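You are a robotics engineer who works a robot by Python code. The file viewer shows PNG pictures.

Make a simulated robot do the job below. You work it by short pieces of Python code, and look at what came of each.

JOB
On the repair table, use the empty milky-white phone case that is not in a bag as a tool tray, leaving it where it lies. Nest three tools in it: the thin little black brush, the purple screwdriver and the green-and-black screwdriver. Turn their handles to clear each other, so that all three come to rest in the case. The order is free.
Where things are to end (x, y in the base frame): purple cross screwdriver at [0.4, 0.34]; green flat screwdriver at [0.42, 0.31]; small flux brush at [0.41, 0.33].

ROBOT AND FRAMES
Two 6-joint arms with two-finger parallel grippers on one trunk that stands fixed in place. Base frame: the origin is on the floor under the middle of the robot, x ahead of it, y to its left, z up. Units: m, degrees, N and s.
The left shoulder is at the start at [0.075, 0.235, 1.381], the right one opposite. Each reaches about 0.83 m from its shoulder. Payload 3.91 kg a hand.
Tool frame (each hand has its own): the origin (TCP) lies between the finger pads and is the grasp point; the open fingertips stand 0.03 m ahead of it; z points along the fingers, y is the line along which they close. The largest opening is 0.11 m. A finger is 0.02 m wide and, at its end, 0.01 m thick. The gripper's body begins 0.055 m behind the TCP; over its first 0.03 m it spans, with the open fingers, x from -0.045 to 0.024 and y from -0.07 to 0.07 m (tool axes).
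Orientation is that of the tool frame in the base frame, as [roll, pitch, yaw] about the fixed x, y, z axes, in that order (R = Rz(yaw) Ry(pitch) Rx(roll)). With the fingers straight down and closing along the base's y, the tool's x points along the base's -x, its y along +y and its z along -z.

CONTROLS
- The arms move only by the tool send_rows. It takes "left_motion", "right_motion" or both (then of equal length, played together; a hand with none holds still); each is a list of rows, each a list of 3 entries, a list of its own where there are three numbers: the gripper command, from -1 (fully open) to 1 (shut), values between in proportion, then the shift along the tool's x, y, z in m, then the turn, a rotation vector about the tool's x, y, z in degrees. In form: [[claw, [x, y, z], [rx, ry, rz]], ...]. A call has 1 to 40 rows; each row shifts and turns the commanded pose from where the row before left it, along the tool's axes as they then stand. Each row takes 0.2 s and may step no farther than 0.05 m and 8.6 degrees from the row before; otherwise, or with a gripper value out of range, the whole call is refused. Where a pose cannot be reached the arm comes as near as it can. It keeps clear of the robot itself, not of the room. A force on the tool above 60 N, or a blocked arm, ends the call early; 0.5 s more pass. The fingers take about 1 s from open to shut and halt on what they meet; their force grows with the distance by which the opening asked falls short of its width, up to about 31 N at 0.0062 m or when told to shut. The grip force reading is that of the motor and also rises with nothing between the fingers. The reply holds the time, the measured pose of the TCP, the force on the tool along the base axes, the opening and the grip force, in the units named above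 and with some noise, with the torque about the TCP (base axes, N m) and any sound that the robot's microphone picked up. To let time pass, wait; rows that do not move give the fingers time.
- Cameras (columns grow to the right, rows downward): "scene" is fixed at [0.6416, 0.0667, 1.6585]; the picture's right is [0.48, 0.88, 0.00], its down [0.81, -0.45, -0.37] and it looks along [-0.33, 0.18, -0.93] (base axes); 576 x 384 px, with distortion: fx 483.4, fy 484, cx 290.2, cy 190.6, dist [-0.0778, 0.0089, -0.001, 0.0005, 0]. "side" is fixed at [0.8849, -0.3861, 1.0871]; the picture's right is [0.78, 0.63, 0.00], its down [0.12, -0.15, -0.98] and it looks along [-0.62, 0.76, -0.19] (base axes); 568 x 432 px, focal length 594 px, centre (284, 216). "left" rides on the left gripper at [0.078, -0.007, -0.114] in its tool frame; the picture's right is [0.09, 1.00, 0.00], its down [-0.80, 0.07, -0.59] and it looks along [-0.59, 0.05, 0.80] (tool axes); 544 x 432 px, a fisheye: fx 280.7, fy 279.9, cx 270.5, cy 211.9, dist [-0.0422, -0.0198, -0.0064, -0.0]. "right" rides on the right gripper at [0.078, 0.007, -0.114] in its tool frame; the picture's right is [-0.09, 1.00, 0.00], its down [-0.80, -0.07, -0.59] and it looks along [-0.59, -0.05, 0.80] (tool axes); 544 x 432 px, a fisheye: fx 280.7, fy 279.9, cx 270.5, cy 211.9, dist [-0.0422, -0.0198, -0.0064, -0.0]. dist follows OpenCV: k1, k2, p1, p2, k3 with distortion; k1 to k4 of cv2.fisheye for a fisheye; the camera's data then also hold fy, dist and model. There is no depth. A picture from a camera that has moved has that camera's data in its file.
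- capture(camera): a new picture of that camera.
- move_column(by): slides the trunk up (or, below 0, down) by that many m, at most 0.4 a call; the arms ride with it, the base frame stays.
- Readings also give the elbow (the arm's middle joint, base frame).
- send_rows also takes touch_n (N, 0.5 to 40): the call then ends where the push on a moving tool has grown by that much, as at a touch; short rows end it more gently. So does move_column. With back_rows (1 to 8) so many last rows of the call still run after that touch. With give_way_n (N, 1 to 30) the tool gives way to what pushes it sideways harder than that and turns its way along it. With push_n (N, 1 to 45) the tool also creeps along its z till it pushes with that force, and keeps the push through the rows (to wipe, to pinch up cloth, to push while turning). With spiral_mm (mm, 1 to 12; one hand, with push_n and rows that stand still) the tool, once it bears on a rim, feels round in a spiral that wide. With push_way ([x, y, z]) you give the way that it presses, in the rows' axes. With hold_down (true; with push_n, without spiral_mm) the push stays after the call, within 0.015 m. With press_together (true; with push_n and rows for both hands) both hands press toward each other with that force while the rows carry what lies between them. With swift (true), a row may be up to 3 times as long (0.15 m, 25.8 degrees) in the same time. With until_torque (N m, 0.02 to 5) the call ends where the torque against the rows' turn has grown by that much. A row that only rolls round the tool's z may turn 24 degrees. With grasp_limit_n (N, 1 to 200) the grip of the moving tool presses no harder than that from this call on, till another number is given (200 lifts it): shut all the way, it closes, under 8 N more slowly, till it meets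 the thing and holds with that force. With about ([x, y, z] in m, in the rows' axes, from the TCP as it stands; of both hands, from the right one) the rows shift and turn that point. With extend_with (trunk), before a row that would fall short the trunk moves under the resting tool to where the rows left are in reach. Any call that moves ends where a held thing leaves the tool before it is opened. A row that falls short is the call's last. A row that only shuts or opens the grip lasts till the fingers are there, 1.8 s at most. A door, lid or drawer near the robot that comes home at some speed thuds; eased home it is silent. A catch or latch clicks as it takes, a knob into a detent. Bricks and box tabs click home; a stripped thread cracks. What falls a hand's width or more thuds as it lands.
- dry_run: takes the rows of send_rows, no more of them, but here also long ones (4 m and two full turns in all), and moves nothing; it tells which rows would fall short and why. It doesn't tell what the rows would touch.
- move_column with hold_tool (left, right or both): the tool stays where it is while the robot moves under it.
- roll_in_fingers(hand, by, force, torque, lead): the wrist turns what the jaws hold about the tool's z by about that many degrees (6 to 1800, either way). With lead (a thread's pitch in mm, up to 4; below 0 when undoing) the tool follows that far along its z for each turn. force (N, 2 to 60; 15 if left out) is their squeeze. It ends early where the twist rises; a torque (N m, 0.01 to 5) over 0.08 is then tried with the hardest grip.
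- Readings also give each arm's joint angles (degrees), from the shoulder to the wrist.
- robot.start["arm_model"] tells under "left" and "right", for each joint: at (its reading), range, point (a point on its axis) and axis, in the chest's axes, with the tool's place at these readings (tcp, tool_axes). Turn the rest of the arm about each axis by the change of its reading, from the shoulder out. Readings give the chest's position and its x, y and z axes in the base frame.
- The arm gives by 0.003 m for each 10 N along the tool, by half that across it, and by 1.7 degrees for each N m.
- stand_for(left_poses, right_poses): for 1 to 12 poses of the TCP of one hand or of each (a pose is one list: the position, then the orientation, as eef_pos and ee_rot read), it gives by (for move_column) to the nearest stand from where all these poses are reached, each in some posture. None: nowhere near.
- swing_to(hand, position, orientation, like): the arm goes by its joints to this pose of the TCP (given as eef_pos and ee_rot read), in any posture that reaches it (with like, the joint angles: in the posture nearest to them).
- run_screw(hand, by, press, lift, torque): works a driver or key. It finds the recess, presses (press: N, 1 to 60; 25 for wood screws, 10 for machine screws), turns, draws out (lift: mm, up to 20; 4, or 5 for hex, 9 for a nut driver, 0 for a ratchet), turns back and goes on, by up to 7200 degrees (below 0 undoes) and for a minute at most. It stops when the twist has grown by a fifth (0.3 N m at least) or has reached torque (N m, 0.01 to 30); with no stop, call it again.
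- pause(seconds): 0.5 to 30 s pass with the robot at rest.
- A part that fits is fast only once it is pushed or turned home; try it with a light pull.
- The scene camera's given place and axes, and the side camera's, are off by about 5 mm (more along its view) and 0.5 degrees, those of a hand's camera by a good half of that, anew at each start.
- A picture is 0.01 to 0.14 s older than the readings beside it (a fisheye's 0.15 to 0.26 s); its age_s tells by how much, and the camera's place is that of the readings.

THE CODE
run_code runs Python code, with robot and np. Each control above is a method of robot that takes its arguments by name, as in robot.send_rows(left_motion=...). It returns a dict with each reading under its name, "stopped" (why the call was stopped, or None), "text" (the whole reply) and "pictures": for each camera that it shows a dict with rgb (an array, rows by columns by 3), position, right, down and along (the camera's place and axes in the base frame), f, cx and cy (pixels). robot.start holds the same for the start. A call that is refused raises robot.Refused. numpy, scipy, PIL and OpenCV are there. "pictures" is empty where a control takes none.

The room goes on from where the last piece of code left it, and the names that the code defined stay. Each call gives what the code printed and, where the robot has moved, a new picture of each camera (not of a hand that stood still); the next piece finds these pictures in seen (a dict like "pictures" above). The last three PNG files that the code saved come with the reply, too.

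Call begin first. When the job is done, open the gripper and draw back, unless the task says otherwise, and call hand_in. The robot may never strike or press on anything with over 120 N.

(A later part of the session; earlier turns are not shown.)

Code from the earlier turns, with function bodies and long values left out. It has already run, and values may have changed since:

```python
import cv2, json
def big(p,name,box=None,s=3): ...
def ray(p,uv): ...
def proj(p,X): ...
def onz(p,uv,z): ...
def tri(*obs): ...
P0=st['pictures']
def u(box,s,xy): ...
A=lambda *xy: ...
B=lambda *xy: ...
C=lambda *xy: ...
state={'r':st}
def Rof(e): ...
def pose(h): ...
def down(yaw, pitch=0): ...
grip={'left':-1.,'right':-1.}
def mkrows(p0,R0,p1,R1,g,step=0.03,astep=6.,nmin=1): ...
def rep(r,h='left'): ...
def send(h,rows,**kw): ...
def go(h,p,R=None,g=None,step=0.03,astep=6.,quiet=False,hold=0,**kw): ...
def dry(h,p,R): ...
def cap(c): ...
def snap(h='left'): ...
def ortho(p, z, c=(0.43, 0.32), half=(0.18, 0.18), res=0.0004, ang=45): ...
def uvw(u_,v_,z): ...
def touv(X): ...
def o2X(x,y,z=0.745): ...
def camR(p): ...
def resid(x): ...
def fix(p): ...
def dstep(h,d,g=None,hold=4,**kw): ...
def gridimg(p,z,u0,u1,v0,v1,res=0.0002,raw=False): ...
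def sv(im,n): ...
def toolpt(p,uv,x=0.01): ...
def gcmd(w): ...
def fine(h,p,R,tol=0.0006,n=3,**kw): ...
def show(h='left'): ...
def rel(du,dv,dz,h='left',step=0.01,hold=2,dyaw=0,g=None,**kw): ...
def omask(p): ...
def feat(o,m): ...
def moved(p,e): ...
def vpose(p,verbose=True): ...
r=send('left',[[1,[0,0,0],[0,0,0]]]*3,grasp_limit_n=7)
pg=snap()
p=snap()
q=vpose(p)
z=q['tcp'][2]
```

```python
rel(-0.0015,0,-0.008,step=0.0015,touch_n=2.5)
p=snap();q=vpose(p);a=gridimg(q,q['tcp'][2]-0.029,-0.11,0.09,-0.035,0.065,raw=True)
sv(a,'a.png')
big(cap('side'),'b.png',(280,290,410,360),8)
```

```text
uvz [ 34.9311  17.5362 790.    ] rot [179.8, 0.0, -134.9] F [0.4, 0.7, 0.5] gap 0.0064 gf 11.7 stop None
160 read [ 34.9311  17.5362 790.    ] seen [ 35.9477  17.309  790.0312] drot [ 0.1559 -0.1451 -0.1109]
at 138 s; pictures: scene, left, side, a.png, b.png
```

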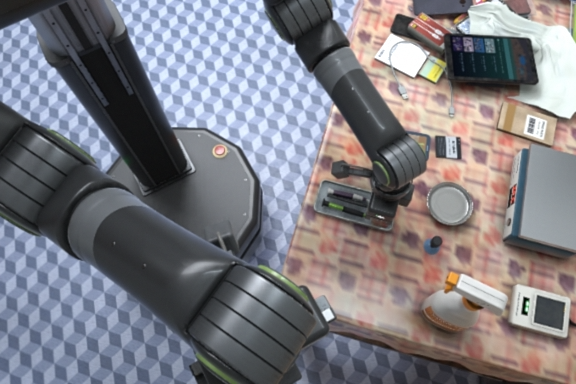

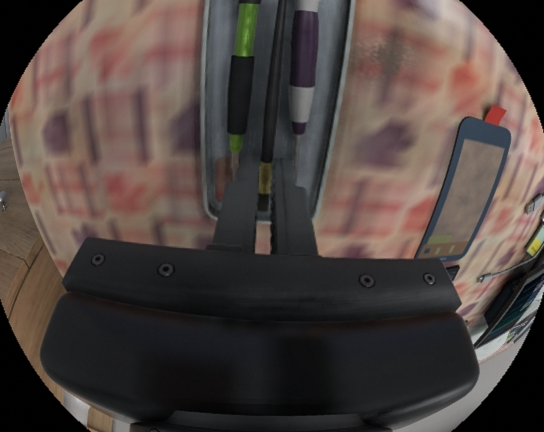

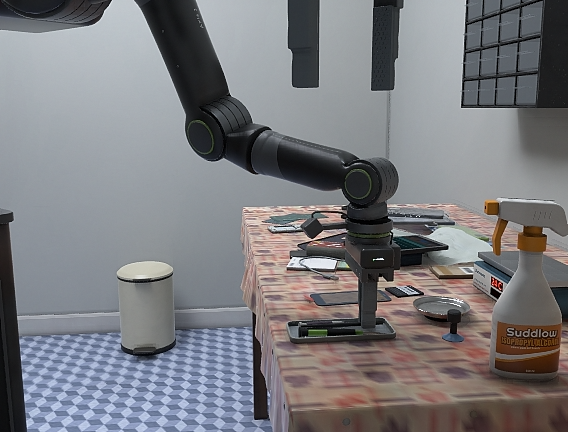

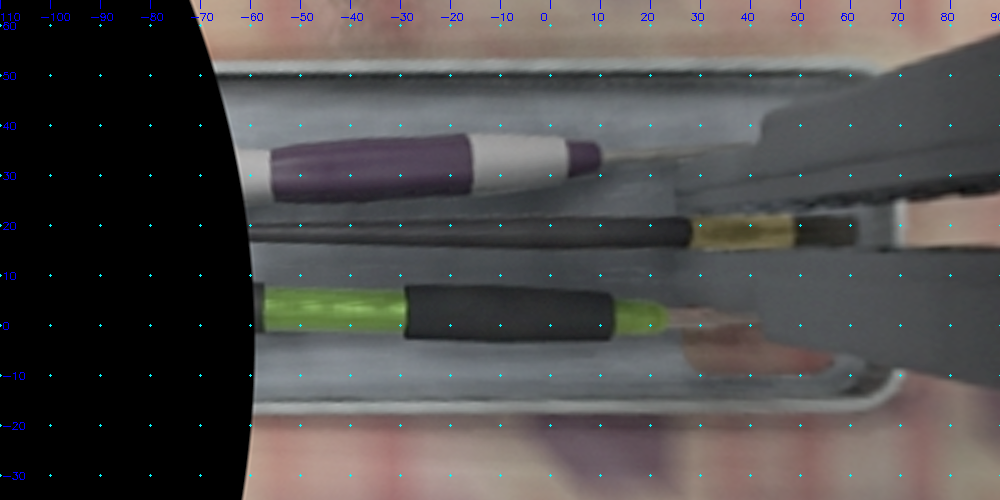

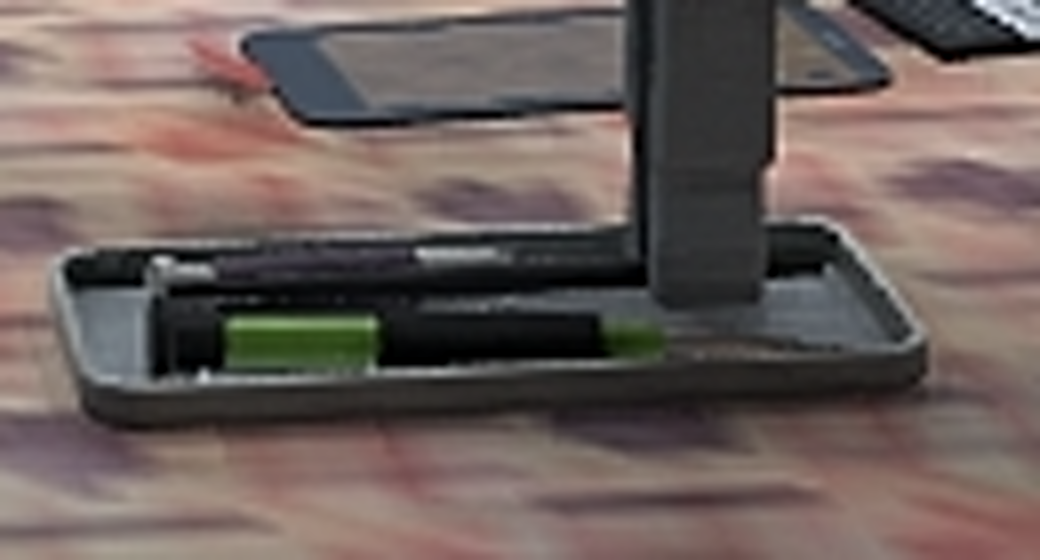

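```python
rel(0,0,-0.008,step=0.0012,touch_n=2.5)
p=snap();q=vpose(p);a=gridimg(q,0.755,-0.11,0.09,-0.035,0.065,raw=True)
sv(a,'a.png')
big(cap('side'),'b.png',(280,290,410,360),8)
```

```text
uvz [ 35.6382  18.3848 780.9   ] rot [179.8, 0.1, -134.9] F [0.0, -0.2, -0.5] gap 0.0064 gf 11.7 stop None
137 read [ 35.6382  18.3848 780.9   ] seen [ 36.1035  19.029  780.2479] drot [ 0.1154 -0.1042  0.0552]
at 140 s; pictures: scene, left, side, a.png, b.png
```

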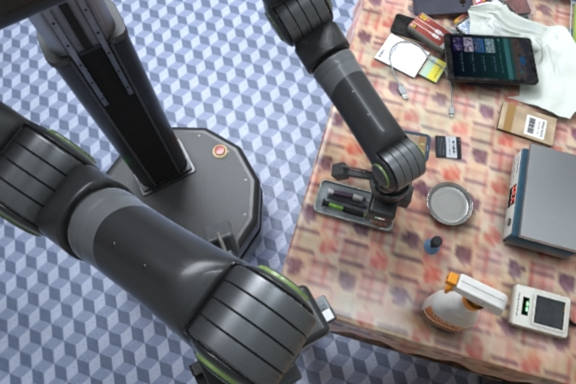

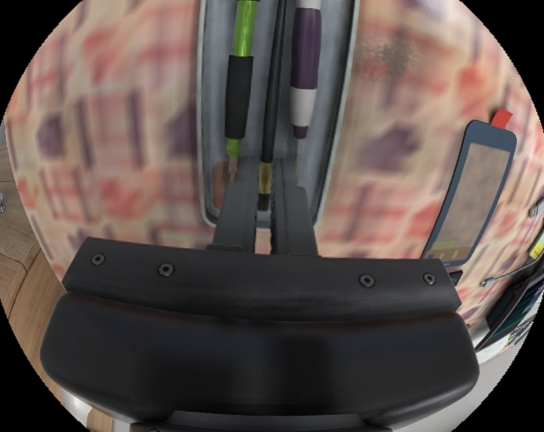

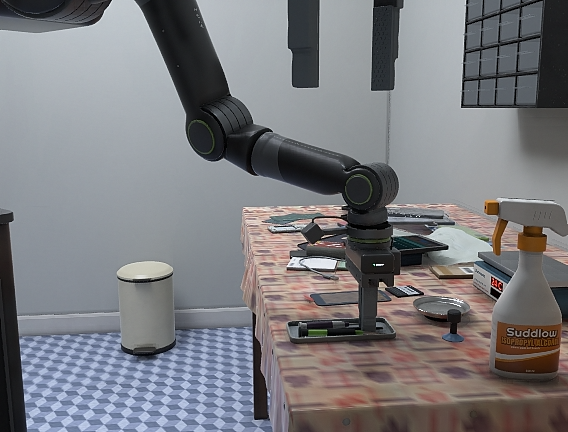

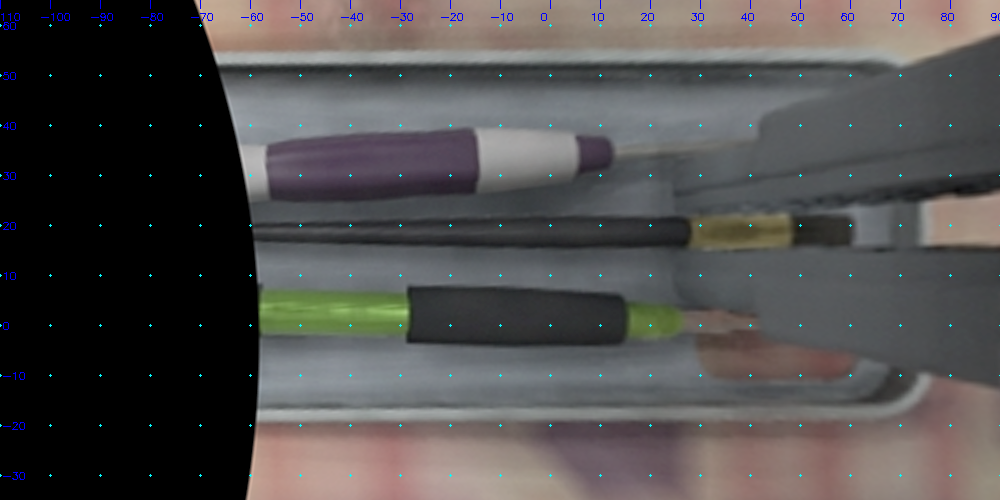

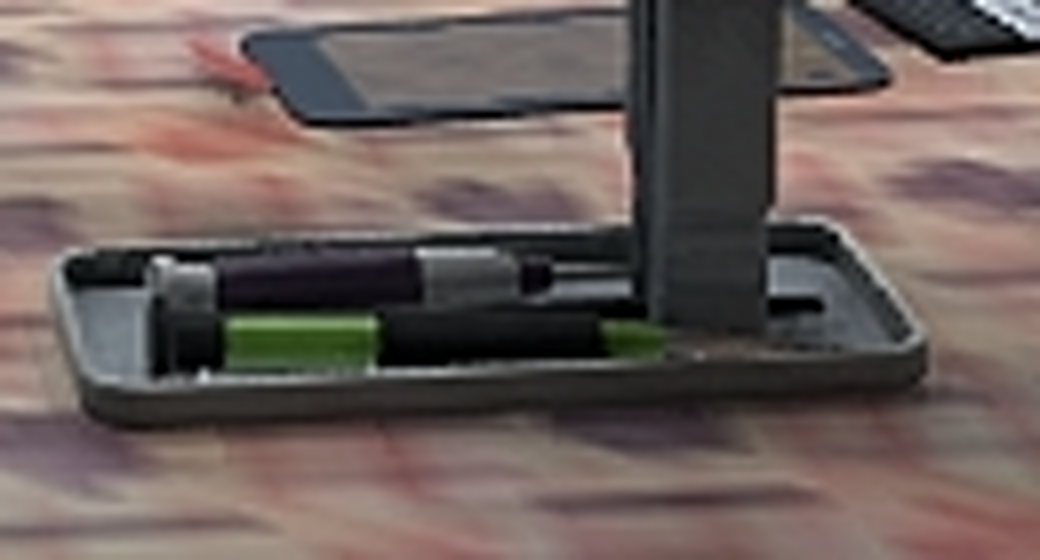

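```python
grip['left']=gcmd(0.0101)
r=send('left',[[grip['left'],[0,0,0],[0,0,0]]]*4);show()
rel(0,0,0.021,step=0.003)
go('left',uvw(0.01,0.018,0.84),down(45),g=-1,step=0.015,hold=3,grasp_limit_n=200)
p=snap();q=vpose(p);sv(gridimg(q,0.757,-0.11,0.09,-0.035,0.065,raw=True),'a.png')
big(cap('side'),'b.png',(280,300,410,360),8)
```

```text
uvz [ 36.5574  18.1726 781.4   ] rot [180.0, -0.5, -134.9] F [-0.3, -0.5, 0.7] gap 0.0103 gf 0.0 stop None
uvz [ 35.0018  17.8898 803.1   ] rot [180.0, -0.5, -134.9] F [0.6, 0.1, -0.1] gap 0.0103 gf 0.1 stop None
left t 145.0 pos [0.4239 0.3395 0.8391] rot [-179.7, 0.3, -134.9] F [0.5, -0.1, 1.0] gap 0.1097 gf 0.0 stop None
311 read [  9.4752  18.1019 839.1   ] seen [  8.7588  18.1416 839.4922] drot [ 0.1698 -0.0122 -0.0557]
at 145 s; pictures: scene, left, side, a.png, b.png
```

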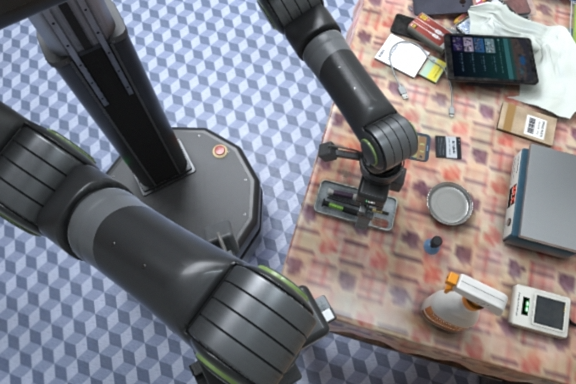

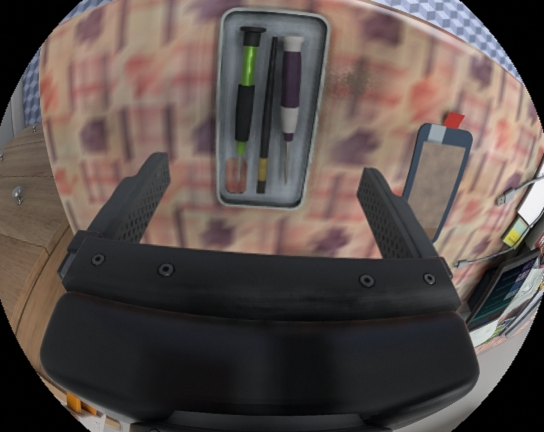

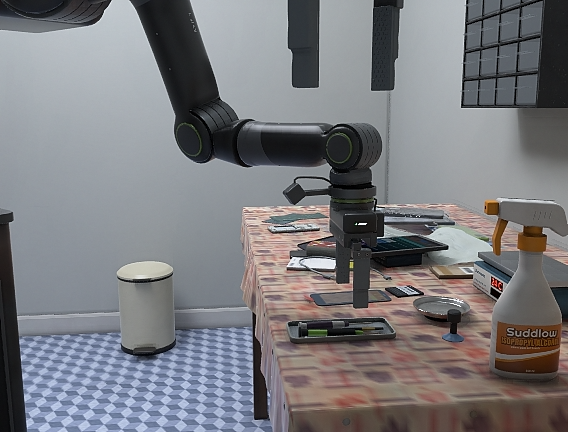

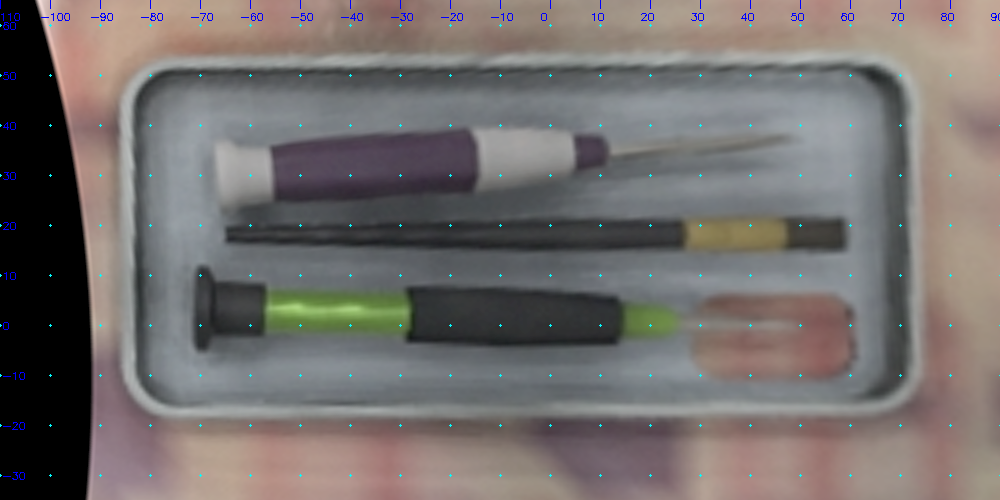

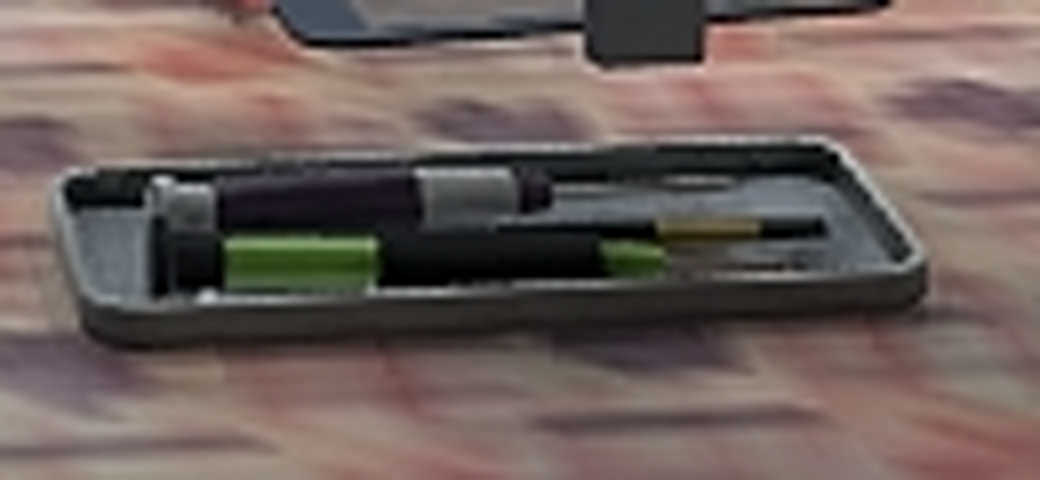

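```python
for n,c in [('purple',(-0.009,0.034)),('green',(-0.012,0.002)),('brush',(-0.003,0.018))]: print(n,uvw(*c,0)[:2])
go('left',[0.40,0.34,0.90],down(45),step=0.02)
go('left',[0.29,0.375,0.98],down(0),step=0.025)
robot.pause(seconds=4)
s1=cap('scene');s2=cap('side')
sv(cv2.resize(np.hstack([P0['scene']['rgb'][:,270:],s1['rgb'][:,270:]]),None,fx=2.4,fy=2.4,interpolation=cv2.INTER_CUBIC),'a.png')
big(s2,'b.png',(280,300,410,360),8)
```

```text
purple [0.3996 0.3377]
green [0.4201 0.3129]
brush [0.4152 0.3306]
left t 146.8 pos [0.3999 0.337  0.9005] rot [179.7, 0.1, -134.9] F [0.1, 0.1, 1.0] gap 0.1097 gf 0.1 stop None
left t 148.9 pos [0.2898 0.3782 0.9801] rot [-179.9, -0.1, 179.9] F [0.3, -1.0, 0.8] gap 0.1097 gf 0.0 stop None
at 153 s; pictures: scene, left, side, a.png, b.png
```

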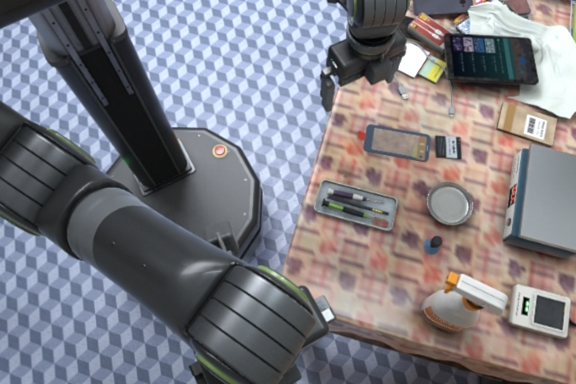

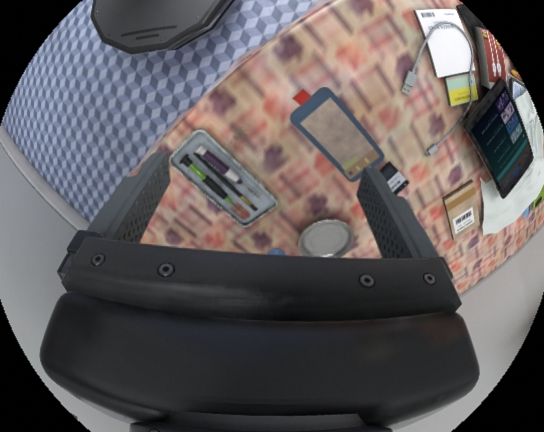

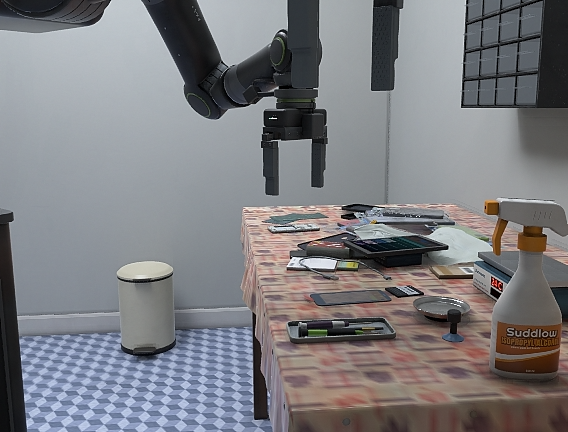

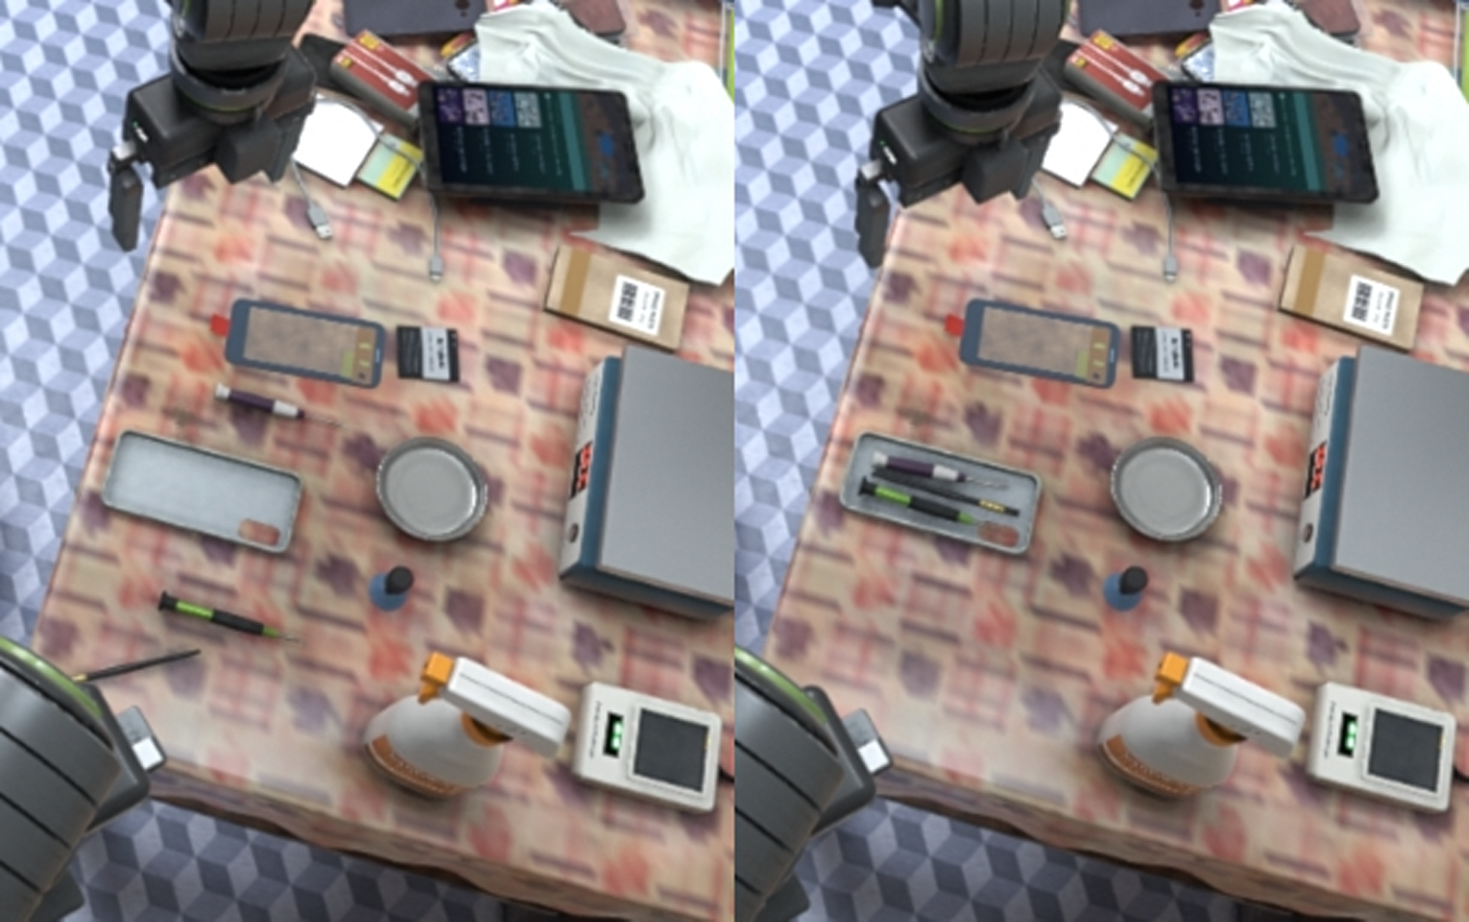

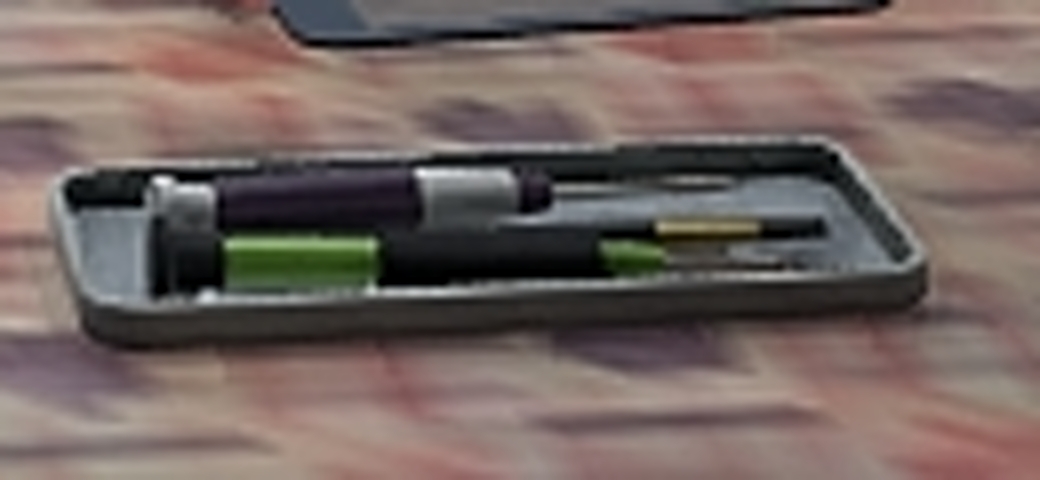

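Request:
hand_in()

```text
Handed in.
```

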